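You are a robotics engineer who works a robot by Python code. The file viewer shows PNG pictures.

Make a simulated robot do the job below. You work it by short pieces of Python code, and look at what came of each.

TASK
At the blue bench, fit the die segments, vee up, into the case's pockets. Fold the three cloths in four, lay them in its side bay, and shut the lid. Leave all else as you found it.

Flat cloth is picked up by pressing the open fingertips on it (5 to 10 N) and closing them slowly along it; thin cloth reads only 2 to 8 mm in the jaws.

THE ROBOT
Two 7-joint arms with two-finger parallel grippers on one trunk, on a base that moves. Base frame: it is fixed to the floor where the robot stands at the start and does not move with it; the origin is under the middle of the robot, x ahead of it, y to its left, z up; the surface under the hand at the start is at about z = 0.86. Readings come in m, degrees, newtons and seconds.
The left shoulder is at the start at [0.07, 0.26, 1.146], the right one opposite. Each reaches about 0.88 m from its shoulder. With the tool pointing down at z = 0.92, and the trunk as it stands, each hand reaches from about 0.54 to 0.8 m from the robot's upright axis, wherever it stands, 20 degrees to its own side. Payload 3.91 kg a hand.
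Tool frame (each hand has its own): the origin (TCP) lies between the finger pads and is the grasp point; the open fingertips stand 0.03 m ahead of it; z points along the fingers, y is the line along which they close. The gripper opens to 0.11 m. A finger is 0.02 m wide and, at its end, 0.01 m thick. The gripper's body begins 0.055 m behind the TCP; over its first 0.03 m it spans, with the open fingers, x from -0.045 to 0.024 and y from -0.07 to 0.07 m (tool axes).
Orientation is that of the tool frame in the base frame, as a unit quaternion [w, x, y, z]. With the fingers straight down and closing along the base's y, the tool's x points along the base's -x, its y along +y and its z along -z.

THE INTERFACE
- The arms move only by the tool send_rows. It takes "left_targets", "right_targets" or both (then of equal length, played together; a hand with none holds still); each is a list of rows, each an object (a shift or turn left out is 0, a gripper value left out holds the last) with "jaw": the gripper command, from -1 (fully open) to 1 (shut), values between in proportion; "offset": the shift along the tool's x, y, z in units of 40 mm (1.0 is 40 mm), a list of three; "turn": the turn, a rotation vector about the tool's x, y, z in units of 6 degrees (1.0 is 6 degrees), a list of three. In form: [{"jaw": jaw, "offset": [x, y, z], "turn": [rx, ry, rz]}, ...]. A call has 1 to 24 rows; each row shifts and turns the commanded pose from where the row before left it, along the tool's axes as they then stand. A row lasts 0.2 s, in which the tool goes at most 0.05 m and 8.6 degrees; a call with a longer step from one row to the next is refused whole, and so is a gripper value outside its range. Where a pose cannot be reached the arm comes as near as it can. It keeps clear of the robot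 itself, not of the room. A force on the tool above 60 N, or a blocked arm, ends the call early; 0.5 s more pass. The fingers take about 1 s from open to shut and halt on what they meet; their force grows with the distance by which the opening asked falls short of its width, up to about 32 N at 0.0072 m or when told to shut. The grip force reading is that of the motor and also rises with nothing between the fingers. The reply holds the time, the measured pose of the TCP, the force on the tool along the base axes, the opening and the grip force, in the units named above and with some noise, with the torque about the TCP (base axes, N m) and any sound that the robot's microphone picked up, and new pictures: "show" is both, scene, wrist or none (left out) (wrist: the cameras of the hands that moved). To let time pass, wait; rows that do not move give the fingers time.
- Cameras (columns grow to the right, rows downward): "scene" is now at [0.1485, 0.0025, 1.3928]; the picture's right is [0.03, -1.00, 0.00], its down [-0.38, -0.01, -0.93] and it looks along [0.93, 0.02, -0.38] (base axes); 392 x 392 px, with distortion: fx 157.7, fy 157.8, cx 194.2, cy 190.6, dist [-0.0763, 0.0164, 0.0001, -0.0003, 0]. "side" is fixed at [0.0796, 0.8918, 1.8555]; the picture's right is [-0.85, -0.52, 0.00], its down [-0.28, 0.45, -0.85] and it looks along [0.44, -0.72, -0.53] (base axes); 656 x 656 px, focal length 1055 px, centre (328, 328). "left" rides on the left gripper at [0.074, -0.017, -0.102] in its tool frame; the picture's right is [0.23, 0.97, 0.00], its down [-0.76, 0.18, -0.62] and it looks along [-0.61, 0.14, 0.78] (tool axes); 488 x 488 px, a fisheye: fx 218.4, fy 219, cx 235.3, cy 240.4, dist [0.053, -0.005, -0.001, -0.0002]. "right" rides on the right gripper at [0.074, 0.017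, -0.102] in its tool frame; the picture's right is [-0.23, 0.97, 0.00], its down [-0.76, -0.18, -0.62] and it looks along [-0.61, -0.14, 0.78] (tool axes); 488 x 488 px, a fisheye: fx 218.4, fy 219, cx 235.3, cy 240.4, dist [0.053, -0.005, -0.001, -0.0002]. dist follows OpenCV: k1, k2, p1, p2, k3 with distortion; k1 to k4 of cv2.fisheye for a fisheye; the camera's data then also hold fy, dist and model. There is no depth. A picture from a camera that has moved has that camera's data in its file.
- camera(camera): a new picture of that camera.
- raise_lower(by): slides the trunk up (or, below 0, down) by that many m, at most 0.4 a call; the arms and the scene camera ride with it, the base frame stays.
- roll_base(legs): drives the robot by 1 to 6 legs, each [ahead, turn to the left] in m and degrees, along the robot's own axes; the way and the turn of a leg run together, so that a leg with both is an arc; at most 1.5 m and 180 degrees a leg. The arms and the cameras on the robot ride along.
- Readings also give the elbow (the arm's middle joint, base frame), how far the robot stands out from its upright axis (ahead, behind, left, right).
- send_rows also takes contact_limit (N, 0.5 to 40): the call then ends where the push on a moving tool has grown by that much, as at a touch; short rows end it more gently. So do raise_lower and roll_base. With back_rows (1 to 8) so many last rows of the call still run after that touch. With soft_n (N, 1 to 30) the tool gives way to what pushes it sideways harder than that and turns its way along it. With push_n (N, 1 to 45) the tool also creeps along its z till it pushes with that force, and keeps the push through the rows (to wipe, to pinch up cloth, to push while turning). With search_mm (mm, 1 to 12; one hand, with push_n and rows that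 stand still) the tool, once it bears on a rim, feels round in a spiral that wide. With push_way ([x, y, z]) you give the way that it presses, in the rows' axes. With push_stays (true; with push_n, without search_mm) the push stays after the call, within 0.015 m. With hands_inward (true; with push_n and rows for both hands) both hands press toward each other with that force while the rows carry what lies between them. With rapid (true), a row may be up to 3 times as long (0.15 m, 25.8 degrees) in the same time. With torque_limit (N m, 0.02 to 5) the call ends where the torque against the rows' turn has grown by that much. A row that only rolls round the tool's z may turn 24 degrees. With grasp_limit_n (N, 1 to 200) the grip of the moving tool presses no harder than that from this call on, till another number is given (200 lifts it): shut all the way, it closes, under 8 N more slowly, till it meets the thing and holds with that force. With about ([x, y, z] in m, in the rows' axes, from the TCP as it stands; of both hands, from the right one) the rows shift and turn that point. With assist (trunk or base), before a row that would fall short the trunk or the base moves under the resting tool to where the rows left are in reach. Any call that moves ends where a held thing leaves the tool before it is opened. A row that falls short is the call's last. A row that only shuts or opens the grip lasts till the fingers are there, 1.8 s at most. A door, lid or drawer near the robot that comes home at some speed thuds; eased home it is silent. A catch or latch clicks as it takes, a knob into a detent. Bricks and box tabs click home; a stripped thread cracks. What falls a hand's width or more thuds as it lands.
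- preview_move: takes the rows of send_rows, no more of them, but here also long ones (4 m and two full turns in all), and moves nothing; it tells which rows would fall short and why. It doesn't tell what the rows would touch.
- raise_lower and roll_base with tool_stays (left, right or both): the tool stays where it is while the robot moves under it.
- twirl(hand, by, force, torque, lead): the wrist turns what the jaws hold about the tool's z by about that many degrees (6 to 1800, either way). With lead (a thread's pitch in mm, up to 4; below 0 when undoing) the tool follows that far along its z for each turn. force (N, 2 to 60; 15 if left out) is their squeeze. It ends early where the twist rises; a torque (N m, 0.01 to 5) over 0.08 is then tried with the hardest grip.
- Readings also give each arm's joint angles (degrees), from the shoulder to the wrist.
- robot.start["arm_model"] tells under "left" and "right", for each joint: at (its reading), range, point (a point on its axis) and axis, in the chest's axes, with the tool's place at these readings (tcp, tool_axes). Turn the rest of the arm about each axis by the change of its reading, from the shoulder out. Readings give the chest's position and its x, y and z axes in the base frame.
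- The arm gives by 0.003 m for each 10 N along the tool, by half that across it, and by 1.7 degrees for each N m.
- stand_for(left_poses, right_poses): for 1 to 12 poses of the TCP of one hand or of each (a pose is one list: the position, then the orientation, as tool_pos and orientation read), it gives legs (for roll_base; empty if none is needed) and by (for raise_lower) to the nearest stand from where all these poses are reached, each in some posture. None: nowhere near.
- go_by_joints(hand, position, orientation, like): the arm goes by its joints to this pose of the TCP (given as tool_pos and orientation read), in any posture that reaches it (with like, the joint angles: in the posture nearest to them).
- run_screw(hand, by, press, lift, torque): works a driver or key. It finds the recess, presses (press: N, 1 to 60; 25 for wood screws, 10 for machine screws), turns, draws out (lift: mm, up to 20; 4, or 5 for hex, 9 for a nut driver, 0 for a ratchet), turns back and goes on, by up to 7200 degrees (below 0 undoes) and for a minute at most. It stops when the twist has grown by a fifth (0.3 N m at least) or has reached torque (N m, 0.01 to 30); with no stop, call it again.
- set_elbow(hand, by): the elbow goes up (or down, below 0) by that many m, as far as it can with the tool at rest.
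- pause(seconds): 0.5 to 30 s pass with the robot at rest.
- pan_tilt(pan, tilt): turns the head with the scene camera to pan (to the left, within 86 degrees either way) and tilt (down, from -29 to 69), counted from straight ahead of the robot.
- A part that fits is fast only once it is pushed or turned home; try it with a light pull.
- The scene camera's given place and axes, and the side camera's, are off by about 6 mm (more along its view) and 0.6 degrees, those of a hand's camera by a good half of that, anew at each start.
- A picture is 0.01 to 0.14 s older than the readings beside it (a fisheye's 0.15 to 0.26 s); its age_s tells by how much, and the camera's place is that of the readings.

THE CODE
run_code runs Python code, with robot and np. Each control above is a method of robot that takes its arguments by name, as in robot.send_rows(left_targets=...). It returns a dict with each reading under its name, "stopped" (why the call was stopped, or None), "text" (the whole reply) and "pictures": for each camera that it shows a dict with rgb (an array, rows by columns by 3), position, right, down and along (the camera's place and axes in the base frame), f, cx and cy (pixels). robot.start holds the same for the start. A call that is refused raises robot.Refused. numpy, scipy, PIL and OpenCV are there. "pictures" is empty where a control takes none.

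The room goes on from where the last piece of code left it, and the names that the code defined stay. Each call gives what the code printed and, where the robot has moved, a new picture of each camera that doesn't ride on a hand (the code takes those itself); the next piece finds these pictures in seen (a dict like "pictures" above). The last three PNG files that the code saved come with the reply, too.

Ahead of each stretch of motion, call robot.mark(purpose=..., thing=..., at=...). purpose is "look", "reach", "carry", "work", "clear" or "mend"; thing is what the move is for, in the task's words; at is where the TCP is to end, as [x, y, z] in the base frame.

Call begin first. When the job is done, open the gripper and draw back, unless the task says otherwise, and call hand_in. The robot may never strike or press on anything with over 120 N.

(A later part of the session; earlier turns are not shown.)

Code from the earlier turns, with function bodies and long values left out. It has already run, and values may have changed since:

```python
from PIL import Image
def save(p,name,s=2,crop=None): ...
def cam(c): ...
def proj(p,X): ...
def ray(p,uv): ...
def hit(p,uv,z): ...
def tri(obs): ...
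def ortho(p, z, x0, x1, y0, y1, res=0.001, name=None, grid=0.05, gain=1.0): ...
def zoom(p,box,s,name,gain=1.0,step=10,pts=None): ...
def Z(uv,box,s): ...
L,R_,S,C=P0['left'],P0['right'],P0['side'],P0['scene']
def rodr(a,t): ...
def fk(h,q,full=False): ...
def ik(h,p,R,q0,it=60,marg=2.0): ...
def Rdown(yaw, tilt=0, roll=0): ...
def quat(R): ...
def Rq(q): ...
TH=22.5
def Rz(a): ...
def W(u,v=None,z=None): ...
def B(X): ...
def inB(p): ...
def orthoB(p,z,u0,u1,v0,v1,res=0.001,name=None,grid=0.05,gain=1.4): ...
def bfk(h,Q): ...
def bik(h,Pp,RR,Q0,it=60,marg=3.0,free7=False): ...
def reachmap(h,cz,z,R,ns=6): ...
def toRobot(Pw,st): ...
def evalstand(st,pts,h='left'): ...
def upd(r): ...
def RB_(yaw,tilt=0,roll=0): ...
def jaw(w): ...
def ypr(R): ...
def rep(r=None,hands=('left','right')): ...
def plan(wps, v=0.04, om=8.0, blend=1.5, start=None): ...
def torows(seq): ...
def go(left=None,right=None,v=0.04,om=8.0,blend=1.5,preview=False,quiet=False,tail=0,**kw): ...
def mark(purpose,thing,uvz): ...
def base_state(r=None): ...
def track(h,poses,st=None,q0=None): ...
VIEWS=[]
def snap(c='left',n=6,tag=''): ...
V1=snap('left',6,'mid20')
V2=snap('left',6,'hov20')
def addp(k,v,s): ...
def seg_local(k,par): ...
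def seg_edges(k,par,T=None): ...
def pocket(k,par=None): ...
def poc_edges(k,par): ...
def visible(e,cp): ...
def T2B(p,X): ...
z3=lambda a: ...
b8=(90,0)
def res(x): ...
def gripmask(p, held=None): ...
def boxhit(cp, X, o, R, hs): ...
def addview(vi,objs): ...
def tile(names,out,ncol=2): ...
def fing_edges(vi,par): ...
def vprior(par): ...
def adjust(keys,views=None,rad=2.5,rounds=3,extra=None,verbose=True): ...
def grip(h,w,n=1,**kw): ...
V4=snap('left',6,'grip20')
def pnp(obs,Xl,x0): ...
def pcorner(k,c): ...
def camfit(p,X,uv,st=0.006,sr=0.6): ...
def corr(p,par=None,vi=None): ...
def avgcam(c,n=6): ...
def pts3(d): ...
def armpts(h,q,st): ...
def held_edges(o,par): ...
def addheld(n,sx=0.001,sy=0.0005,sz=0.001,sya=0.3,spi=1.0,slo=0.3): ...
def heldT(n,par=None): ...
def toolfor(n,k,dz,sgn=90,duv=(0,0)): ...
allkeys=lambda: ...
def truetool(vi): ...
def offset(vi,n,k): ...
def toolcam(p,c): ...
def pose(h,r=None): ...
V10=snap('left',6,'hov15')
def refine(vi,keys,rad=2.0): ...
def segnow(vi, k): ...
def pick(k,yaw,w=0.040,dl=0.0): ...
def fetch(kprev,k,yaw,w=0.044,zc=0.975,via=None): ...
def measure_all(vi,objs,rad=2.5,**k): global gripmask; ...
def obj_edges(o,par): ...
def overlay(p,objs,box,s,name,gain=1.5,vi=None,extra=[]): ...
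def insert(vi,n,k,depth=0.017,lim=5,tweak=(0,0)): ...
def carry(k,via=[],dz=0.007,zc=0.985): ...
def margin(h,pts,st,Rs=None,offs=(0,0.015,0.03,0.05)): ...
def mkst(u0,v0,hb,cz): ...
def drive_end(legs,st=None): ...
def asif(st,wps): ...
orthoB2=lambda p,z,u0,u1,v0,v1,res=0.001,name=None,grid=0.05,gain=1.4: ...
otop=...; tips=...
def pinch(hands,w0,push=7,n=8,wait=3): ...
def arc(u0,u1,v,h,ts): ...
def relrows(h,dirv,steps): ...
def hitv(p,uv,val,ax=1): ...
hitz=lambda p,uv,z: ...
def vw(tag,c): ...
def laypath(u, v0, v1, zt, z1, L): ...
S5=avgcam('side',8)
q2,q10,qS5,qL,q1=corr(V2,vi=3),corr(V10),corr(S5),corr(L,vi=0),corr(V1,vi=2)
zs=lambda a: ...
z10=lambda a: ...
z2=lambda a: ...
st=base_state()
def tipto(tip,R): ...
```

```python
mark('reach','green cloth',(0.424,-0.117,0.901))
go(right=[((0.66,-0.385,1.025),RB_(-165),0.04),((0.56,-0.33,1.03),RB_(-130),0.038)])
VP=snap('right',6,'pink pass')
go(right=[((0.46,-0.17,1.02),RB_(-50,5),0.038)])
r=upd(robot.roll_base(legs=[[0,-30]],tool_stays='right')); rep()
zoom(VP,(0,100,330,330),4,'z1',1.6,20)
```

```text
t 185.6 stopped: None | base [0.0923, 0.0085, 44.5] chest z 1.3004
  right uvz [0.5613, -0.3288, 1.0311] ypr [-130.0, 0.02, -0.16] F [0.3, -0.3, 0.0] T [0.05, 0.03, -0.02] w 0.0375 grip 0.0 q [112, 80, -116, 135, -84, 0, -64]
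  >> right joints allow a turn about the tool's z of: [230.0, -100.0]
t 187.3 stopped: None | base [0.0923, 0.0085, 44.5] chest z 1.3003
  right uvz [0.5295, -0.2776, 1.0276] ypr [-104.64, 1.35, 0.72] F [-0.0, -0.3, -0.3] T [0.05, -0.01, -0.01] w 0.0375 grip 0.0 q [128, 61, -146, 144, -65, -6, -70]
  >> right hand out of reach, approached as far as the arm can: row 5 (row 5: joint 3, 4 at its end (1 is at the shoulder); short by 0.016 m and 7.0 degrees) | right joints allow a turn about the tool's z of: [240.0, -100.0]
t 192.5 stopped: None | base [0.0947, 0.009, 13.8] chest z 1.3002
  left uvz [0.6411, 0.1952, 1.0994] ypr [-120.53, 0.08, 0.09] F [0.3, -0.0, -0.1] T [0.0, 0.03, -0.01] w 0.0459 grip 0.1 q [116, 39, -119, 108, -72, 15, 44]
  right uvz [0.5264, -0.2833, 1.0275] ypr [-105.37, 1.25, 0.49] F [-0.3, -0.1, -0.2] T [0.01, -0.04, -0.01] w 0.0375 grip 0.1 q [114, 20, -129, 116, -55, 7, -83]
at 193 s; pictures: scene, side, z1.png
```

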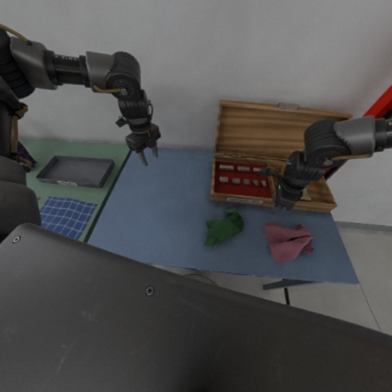

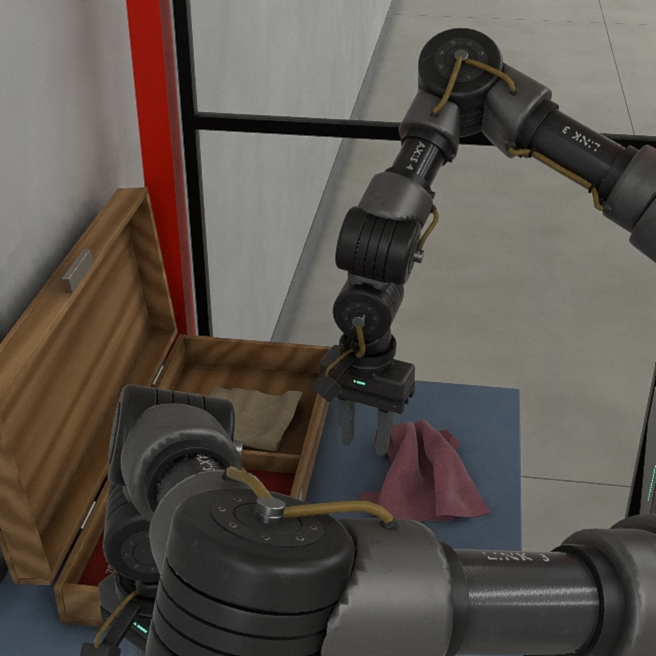

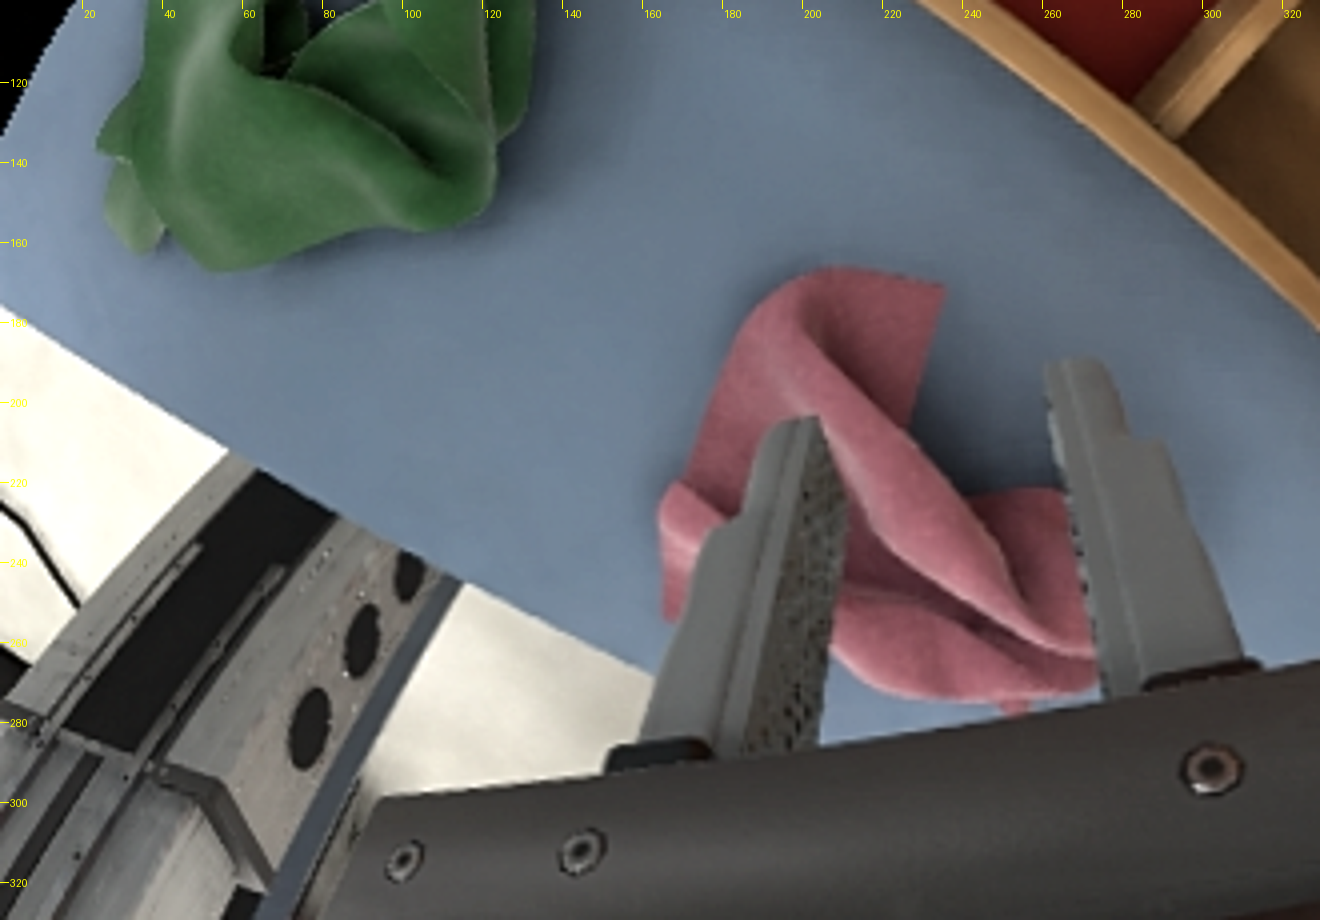

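```python
rep()
```

```text
t 192.5 stopped: None | base [0.0947, 0.009, 13.8] chest z 1.3002
  left uvz [0.6411, 0.1952, 1.0994] ypr [-120.53, 0.08, 0.09] F [0.3, -0.0, -0.1] T [0.0, 0.03, -0.01] w 0.0459 grip 0.1 q [116, 39, -119, 108, -72, 15, 44]
  right uvz [0.5264, -0.2833, 1.0275] ypr [-105.37, 1.25, 0.49] F [-0.3, -0.1, -0.2] T [0.01, -0.04, -0.01] w 0.0375 grip 0.1 q [114, 20, -129, 116, -55, 7, -83]
at 193 s; pictures: none, as the robot has not moved
```

```python
S=avgcam('side',6); Sc=avgcam('scene',6)
Image.fromarray(S['rgb'].astype(np.uint8)).save('a.png')
Image.fromarray(Sc['rgb'].astype(np.uint8)).resize((1176,1176),Image.BICUBIC).save('b.png')
VR=snap('right',6,'g0'); VL=snap('left',6,'g0')
I=Image.new('RGB',(976,488)); I.paste(Image.fromarray(VL['rgb'].astype(np.uint8)),(0,0)); I.paste(Image.fromarray(VR['rgb'].astype(np.uint8)),(488,0)); I.resize((1952,976),Image.BICUBIC).save('c.png')
```

```text
at 193 s; pictures: a.png, b.png, c.png
```

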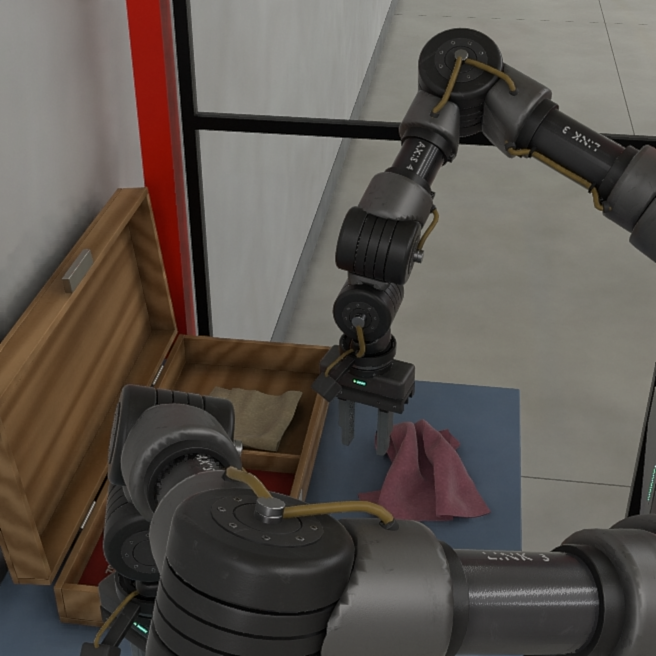

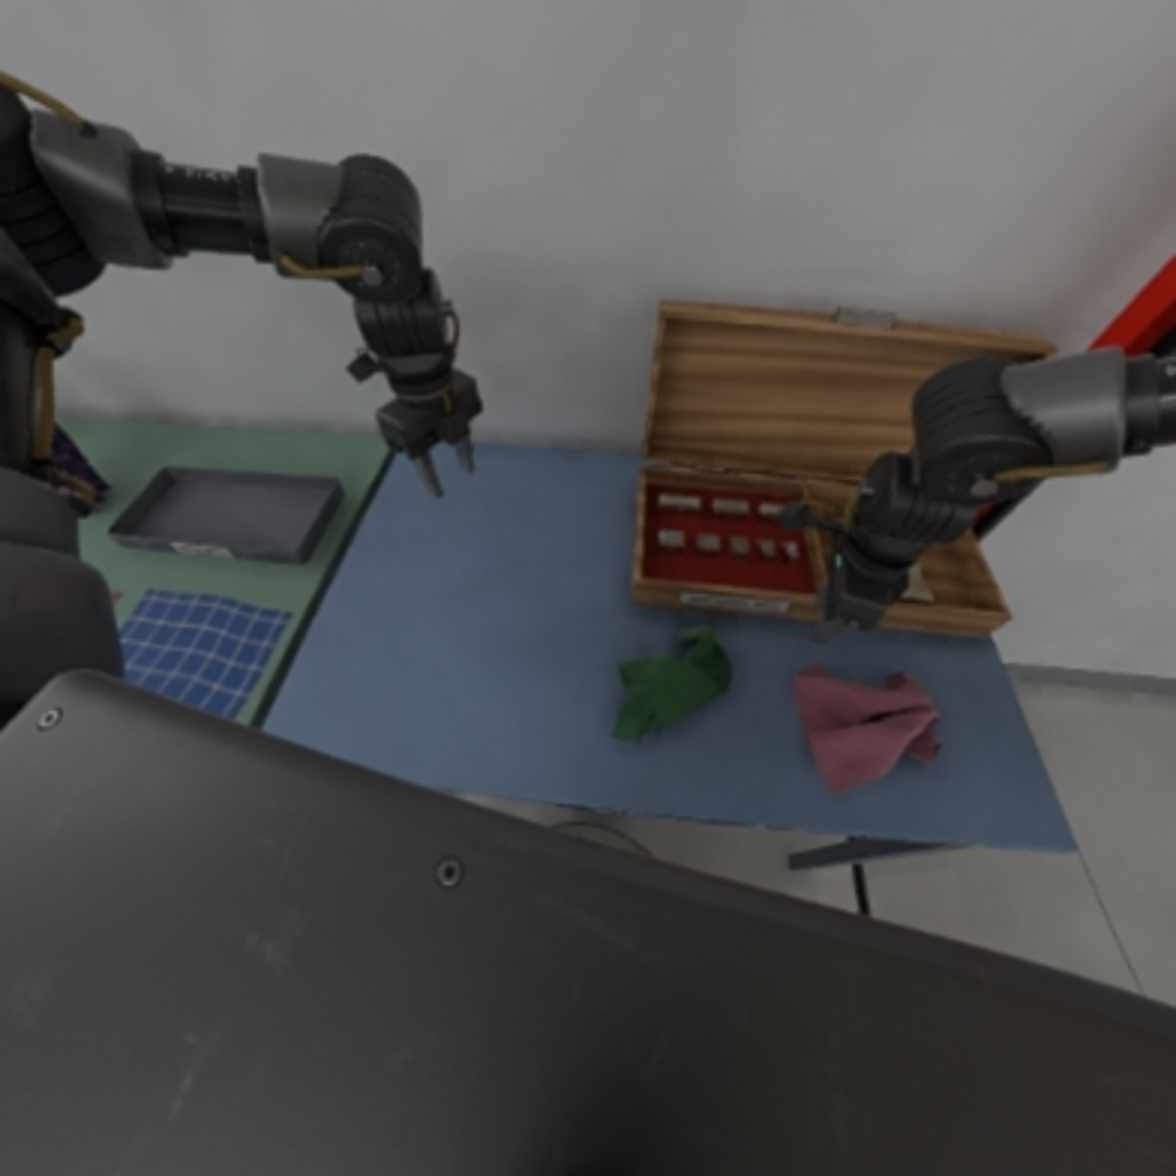

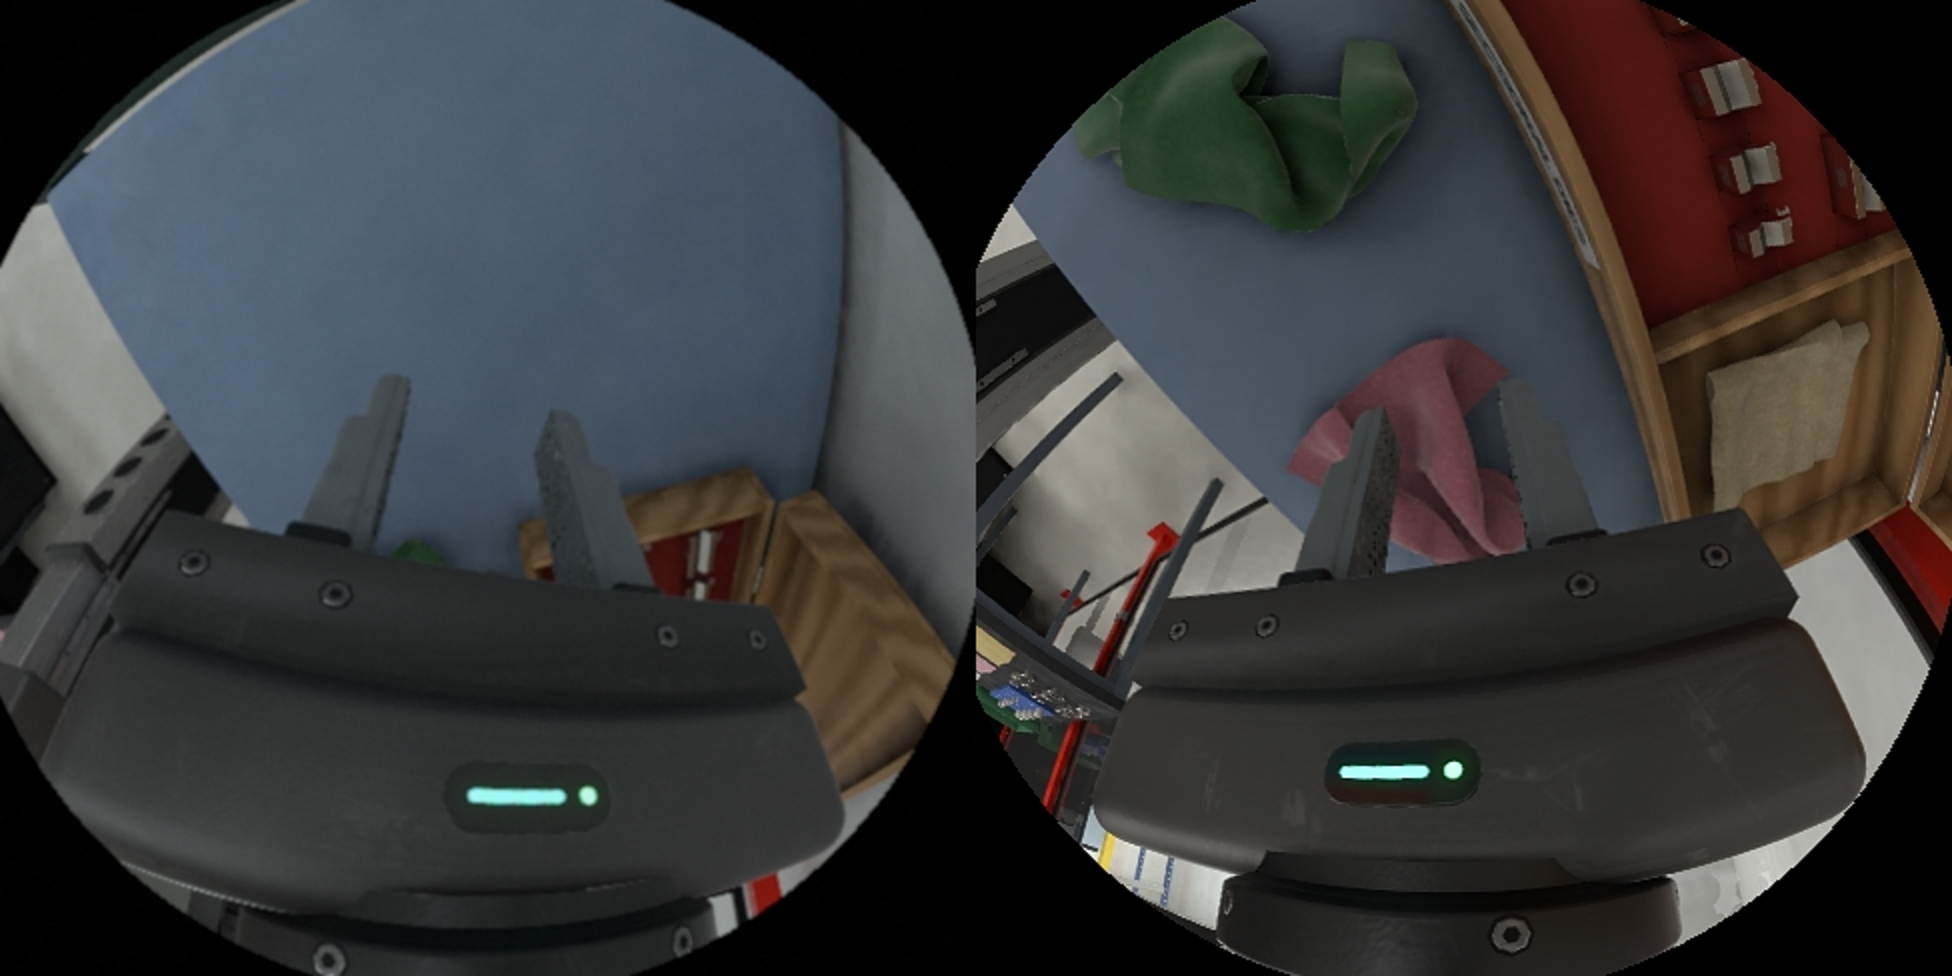

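```python
G1=np.array([0.558,-0.123,0.863]);P2=np.array([0.577,-0.140,0.863]);G2=np.array([0.417,-0.113,0.875])
pc=corr(VR)
pts=[proj(pc,a) for a in (G1,P2,G2,np.array([0.564,-0.137,0.862]),np.array([0.432,-0.117,0.872]))]
print(pts)
zoom(VR,(30,0,240,130),7,'a',gain=2.0,pts=[np.array(p).ravel() for p in pts])
otop(VR,0.868,(0.48,-0.13),0.13,'b',res=0.0003,gain=2.0)
print([ (v['tag'],v['cam']) for v in VIEWS[-14:]])
```

```text
[array([183.11998447,  17.08141982]), array([207.23254021,  20.01414091]), array([77.44298055, 89.43267162]), array([194.98001677,  24.24363264]), array([88.64128205, 83.09987198])]
[('y fold1b', 'left'), ('y fold1b', 'right'), ('y fold1b', 'left'), ('y mid press', 'right'), ('y pinch3', 'left'), ('y pinch3', 'right'), ('y lift', 'left'), ('y lift', 'right'), ('y bay', 'right'), ('y laid', 'right'), ('y in bay', 'right'), ('pink pass', 'right'), ('g0', 'right'), ('g0', 'left')]
at 193 s; pictures: a.png, b.png
```

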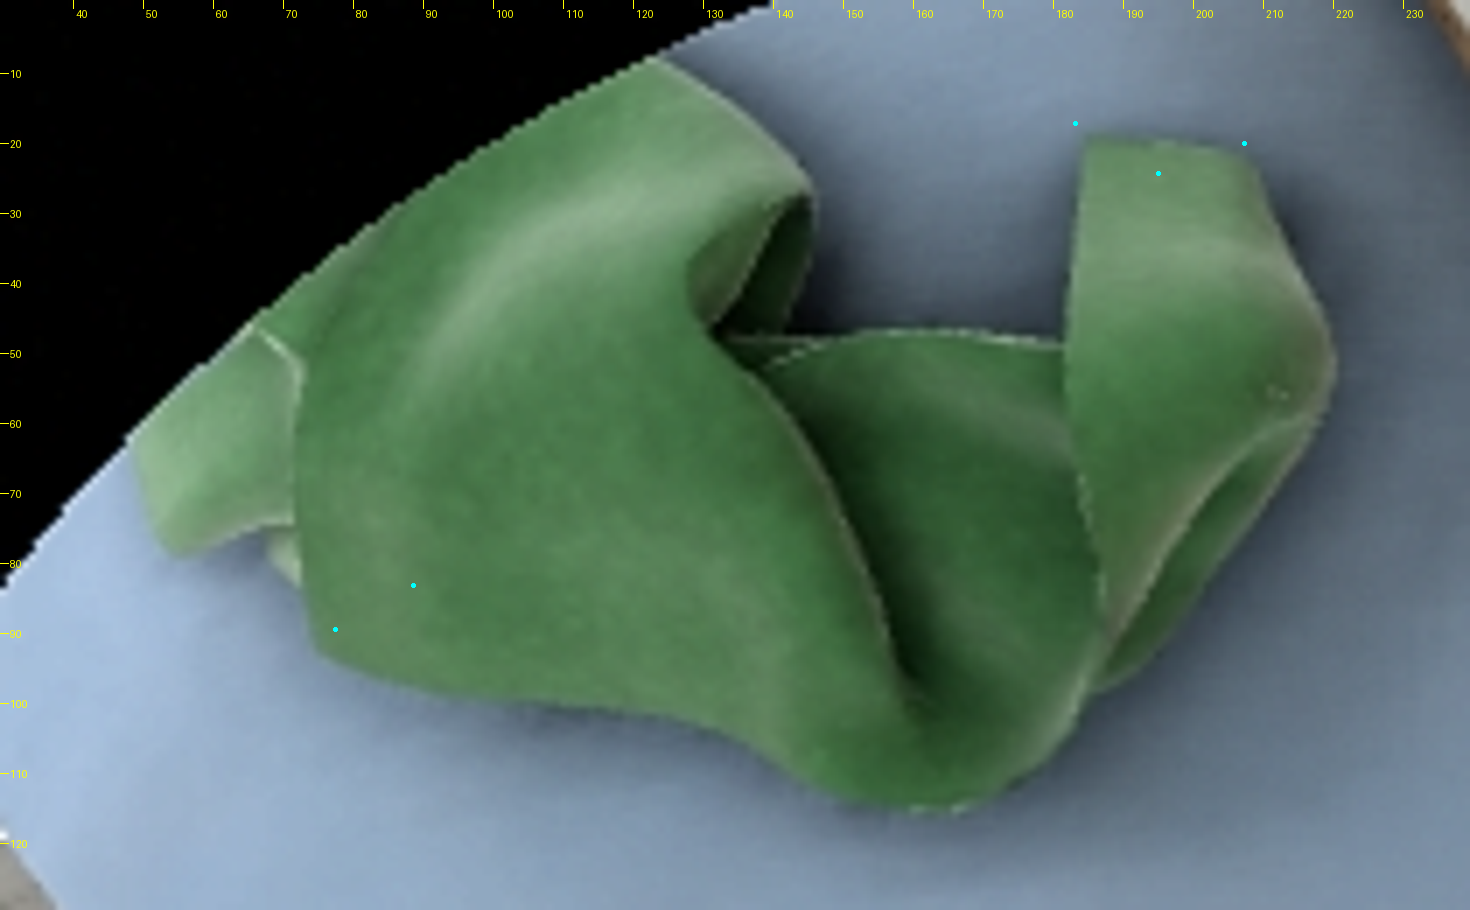

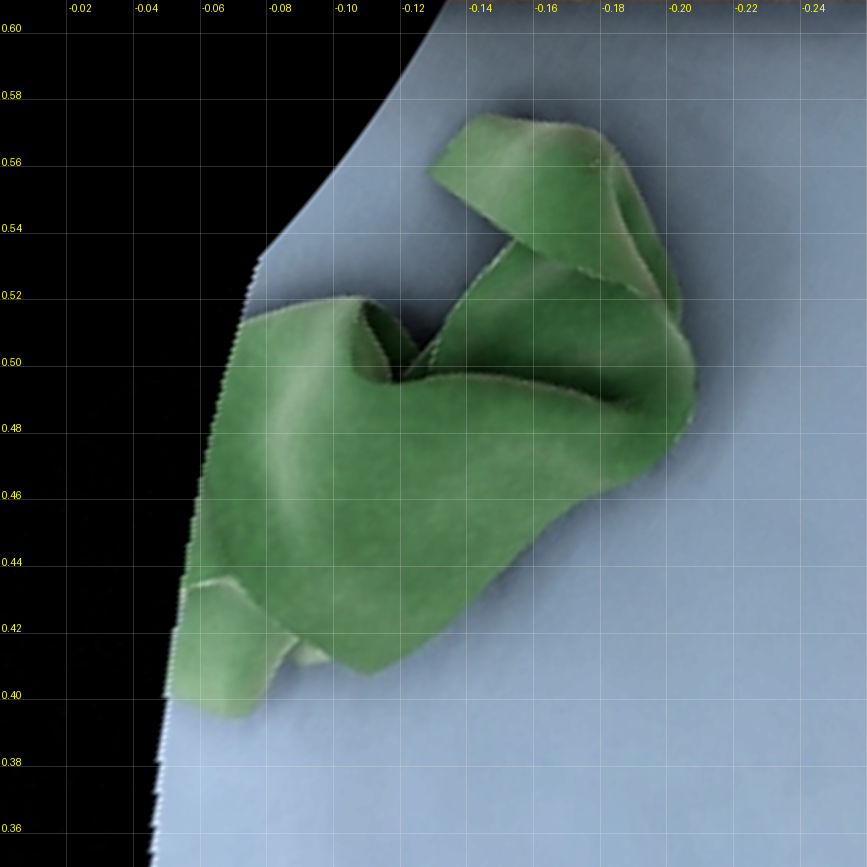

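```python
go(left=[((0.47,-0.01,0.985),RB_(-140),0.044)],right=[((0.563,-0.142,0.945),RB_(-109),0.04)],preview=True)
go(right=[((0.563,-0.142,0.945),RB_(-109),0.04),((0.563,-0.142,0.892),None),((0.57,-0.23,0.96),RB_(-150))],preview=True)
go(left=[((0.47,-0.01,0.985),RB_(-140),0.044),((0.435,-0.122,0.94),None),((0.435,-0.122,0.892),None),((0.45,-0.05,1.05),RB_(-160)),((0.48,0.0,1.2),RB_(-180))],preview=True)
```

```text
9 rows; every row is in reach
13 rows; every row is in reach
22 rows; every row is in reach
at 193 s; pictures: scene, side
```

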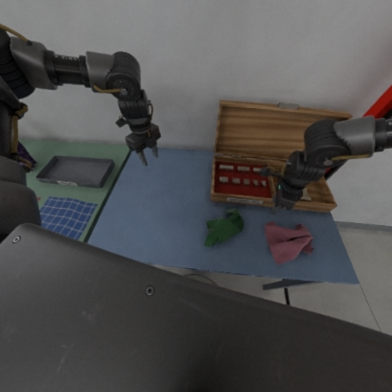

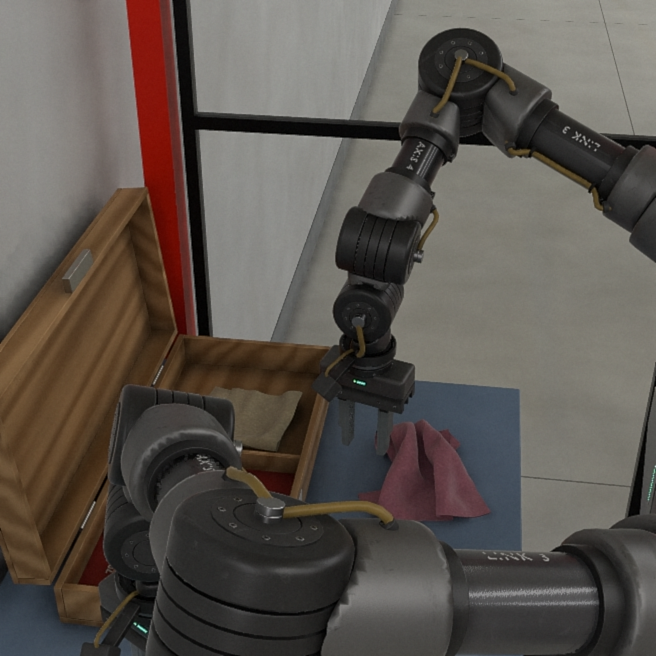

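```python
mark('reach','green cloth',(0.563,-0.142,0.892))
go(left=[((0.455,0.0,0.985),RB_(-140),0.044)],right=[((0.563,-0.141,0.945),RB_(-109),0.04)])
VR=snap('right',6,'g1'); VL=snap('left',6,'g1')
I=Image.new('RGB',(976,488)); I.paste(Image.fromarray(np.clip(VL['rgb']*1.5,0,255).astype(np.uint8)),(0,0)); I.paste(Image.fromarray(np.clip(VR['rgb']*1.5,0,255).astype(np.uint8)),(488,0)); I.resize((1952,976),Image.BICUBIC).save('a.png')
otop(VR,0.864,(0.55,-0.15),0.08,'b',res=0.0002,gain=2.0,polys=tips(VR))
otop(VL,0.87,(0.44,-0.11),0.09,'c',res=0.0002,gain=2.0)
```

```text
t 194.8 stopped: None | base [0.0947, 0.009, 13.8] chest z 1.2997
  left uvz [0.455, 0.0003, 0.9849] ypr [-140.08, -0.02, -0.26] F [0.2, 0.3, -0.4] T [-0.05, 0.05, -0.01] w 0.0428 grip 0.0 q [99, 6, -114, 128, -66, -6, 77]
  right uvz [0.5625, -0.1402, 0.9457] ypr [-109.1, -0.0, 0.0] F [-0.1, -0.3, 0.1] T [0.04, -0.01, -0.02] w 0.0405 grip 0.1 q [98, 1, -123, 96, -57, 5, -76]
  >> left joints allow a turn about the tool's z of: [250.0, -90.0] | right joints allow a turn about the tool's z of: [250.0, -100.0]
at 195 s; pictures: scene, side, a.png, b.png, c.png
```

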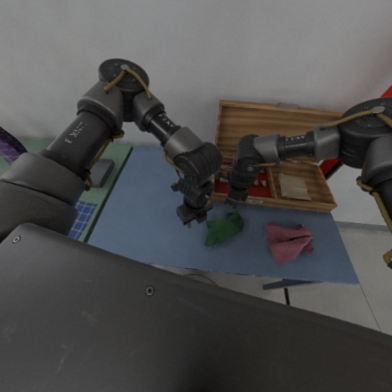

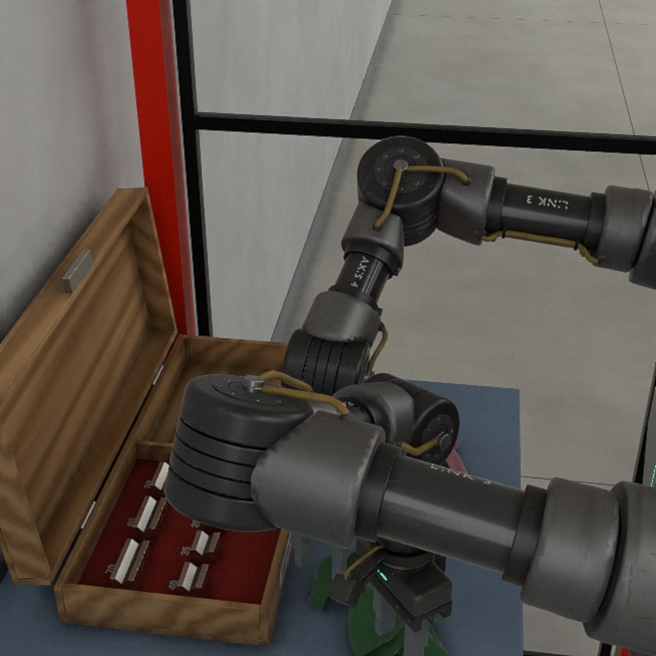

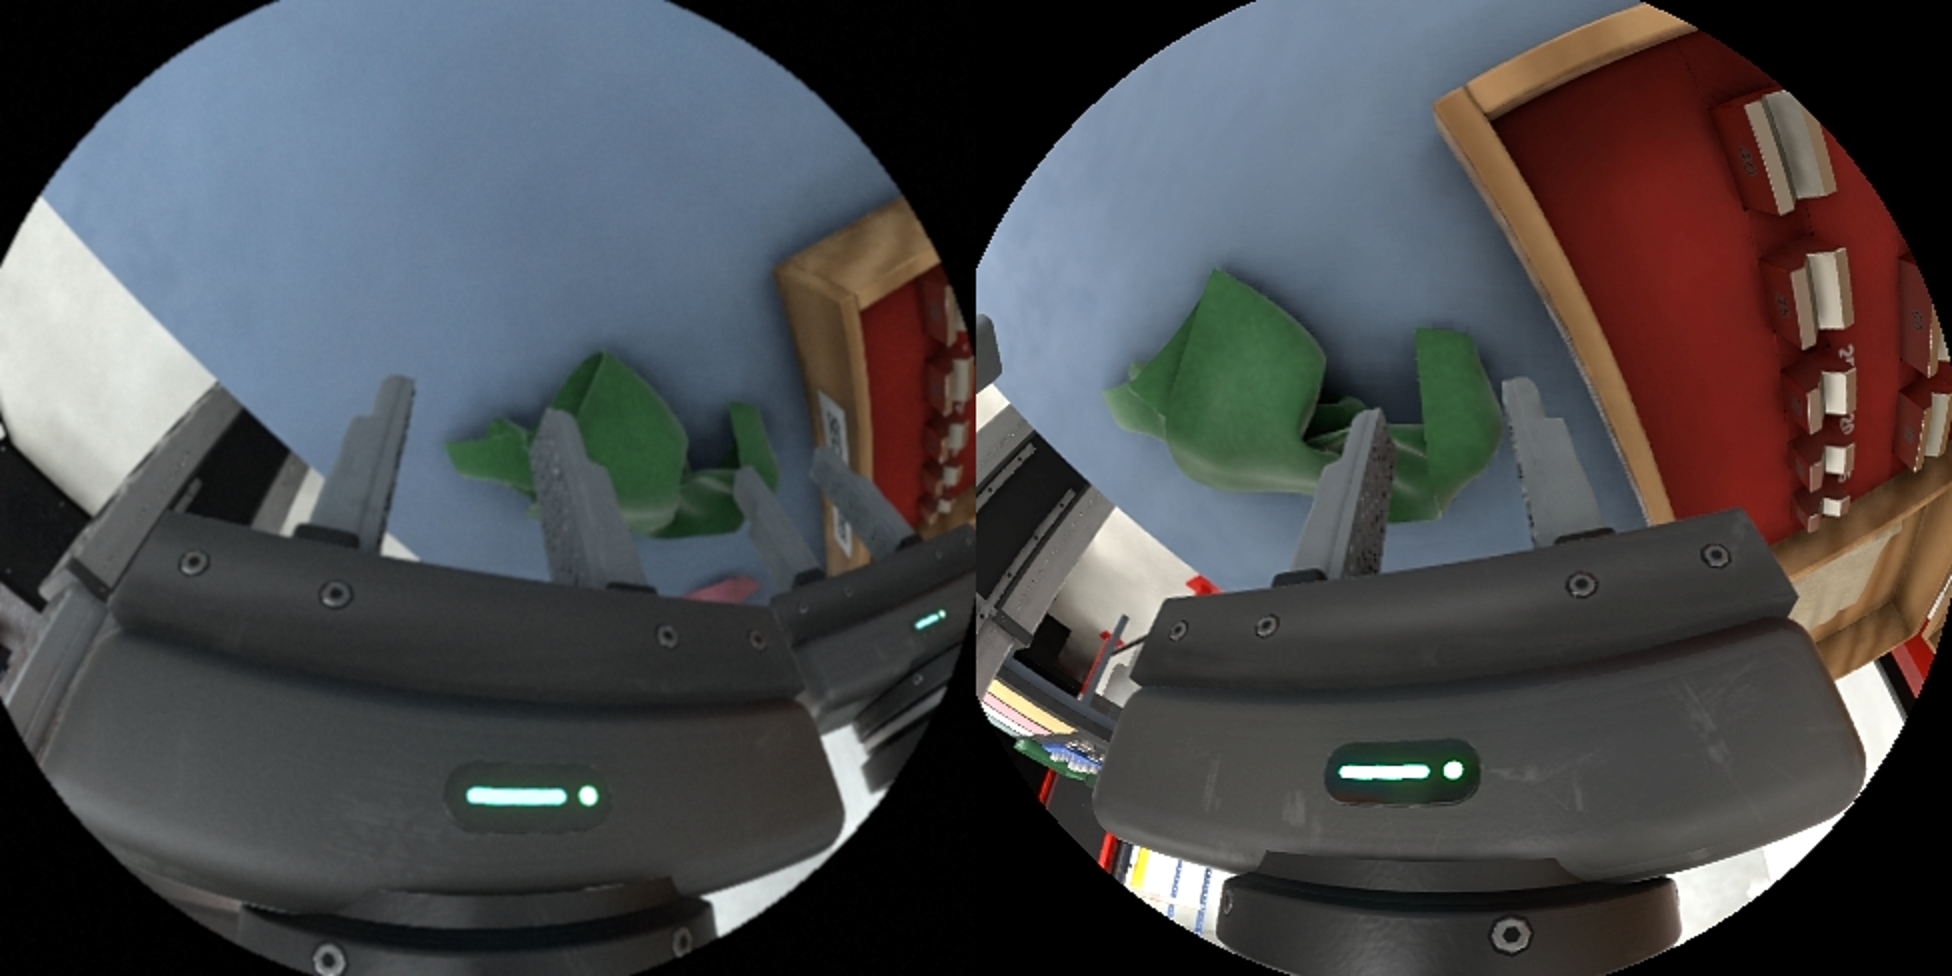

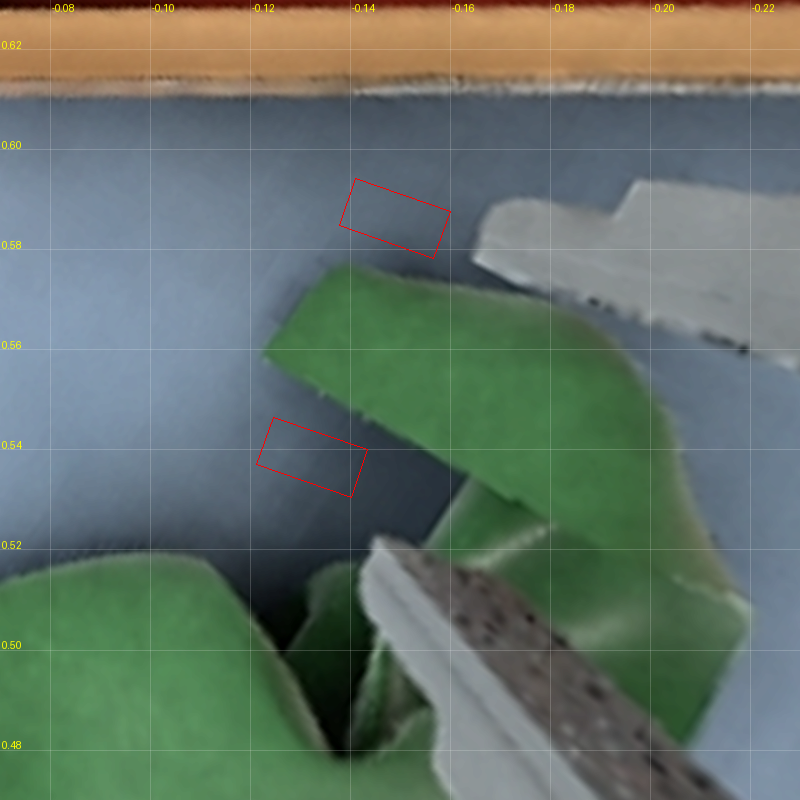

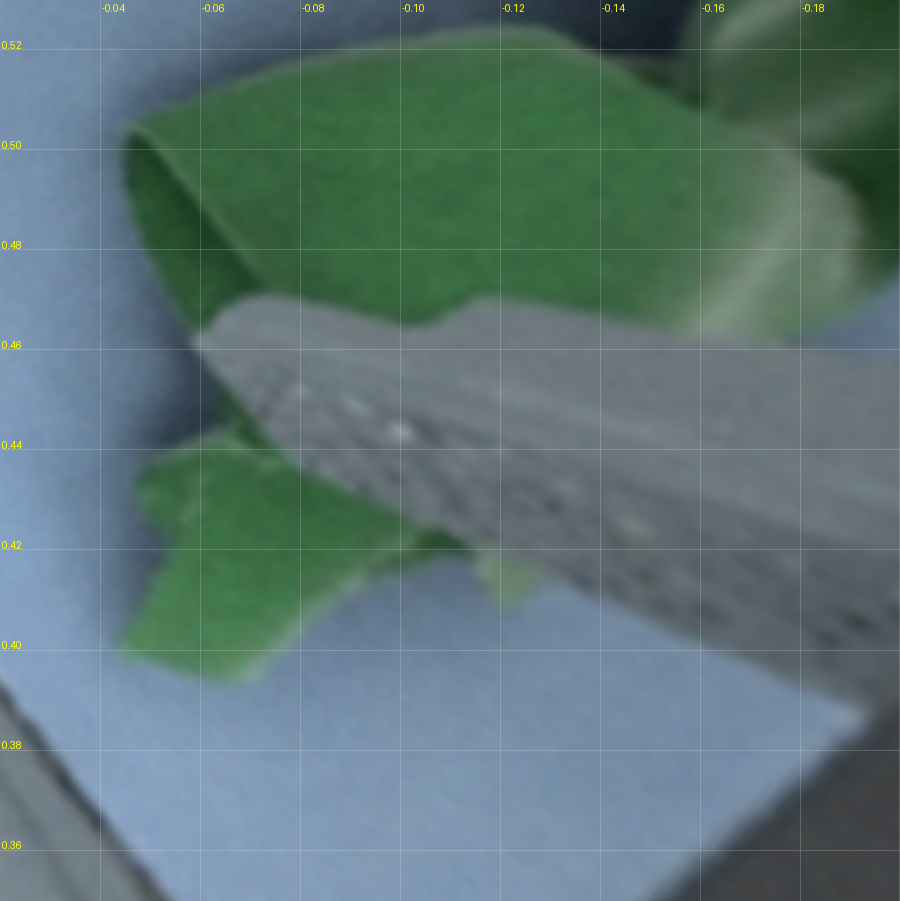

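```python
mark('reach','green cloth',(0.564,-0.137,0.892))
go(right=[((0.564,-0.137,0.91),None),((0.564,-0.137,0.8945),None,None,0.012)],v=0.03)
r=pinch(['right'],0.04,push=7,n=7,wait=2)
VR=snap('right',4,'g2'); zoom(VR,(120,110,330,290),5,'a',gain=1.7)
```

```text
t 195.9 stopped: None | base [0.0947, 0.009, 13.8] chest z 1.2997
  right uvz [0.5647, -0.1363, 0.8954] ypr [-109.1, -0.0, 0.0] F [-0.1, -0.4, 0.2] T [0.06, -0.02, -0.01] w 0.0405 grip 0.0 q [92, -1, -126, 90, -54, 2, -78]
  >> right joints allow a turn about the tool's z of: [260.0, -100.0]
t 199.5 stopped: None | base [0.0947, 0.009, 13.8] chest z 1.2996
  right uvz [0.564, -0.1359, 0.8897] ypr [-109.1, -0.0, 0.0] F [-0.9, -0.2, 5.7] T [0.02, 0.0, -0.01] w 0.0094 grip 28.3 q [92, -1, -126, 89, -54, 2, -79]
  >> right joints allow a turn about the tool's z of: [260.0, -100.0]
at 200 s; pictures: scene, side, a.png
```

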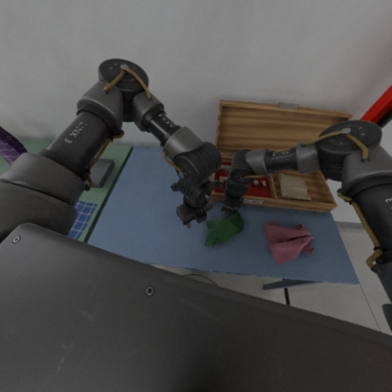

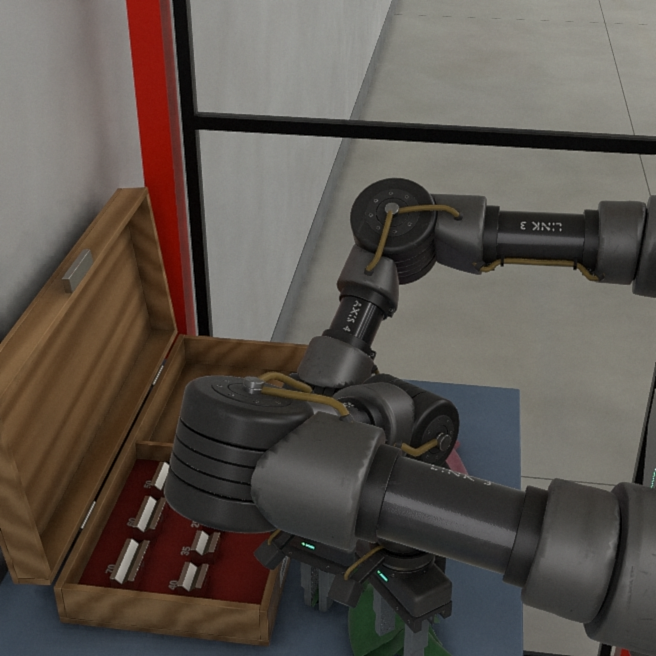

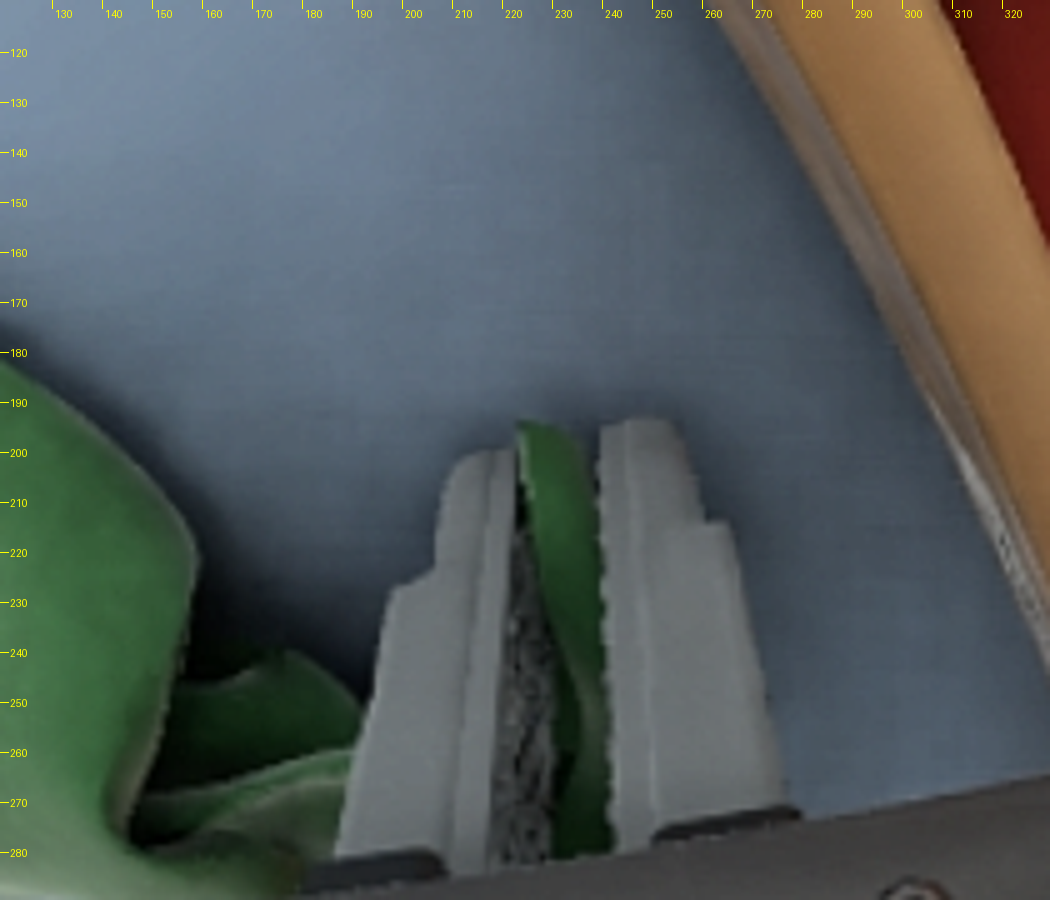

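```python
mark('reach','green cloth',(0.432,-0.12,0.892))
go(left=[((0.452,-0.012,0.985),None),((0.43,-0.10,0.968),None)],right=[((0.566,-0.16,0.935),RB_(-112)),((0.572,-0.24,0.965),RB_(-145))],v=0.03)
VR=snap('right',6,'g3'); VL=snap('left',6,'g3')
I=Image.new('RGB',(976,488)); I.paste(Image.fromarray(np.clip(VL['rgb']*1.5,0,255).astype(np.uint8)),(0,0)); I.paste(Image.fromarray(np.clip(VR['rgb']*1.5,0,255).astype(np.uint8)),(488,0)); I.resize((1952,976),Image.BICUBIC).save('a.png')
otop(VR,0.87,(0.45,-0.13),0.1,'b',res=0.00022,gain=2.0)
otop(VL,0.87,(0.44,-0.11),0.09,'c',res=0.0002,gain=2.0,polys=tips(VL))
```

```text
t 201.6 stopped: None | base [0.0947, 0.009, 13.8] chest z 1.2997
  left uvz [0.4305, -0.1005, 0.9674] ypr [-140.08, -0.02, -0.26] F [0.3, -0.3, -0.3] T [0.05, 0.05, -0.01] w 0.0428 grip 0.1 q [96, -9, -111, 114, -68, -3, 79]
  right uvz [0.5727, -0.2408, 0.9626] ypr [-145.01, -0.17, -0.3] F [-0.1, -0.3, -0.1] T [0.04, -0.04, -0.02] w 0.0074 grip 21.6 q [98, 16, -120, 100, -61, 4, -51]
  >> left joints allow a turn about the tool's z of: [250.0, -90.0] | right joints allow a turn about the tool's z of: [230.0, -130.0]
at 202 s; pictures: scene, side, a.png, b.png, c.png
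```

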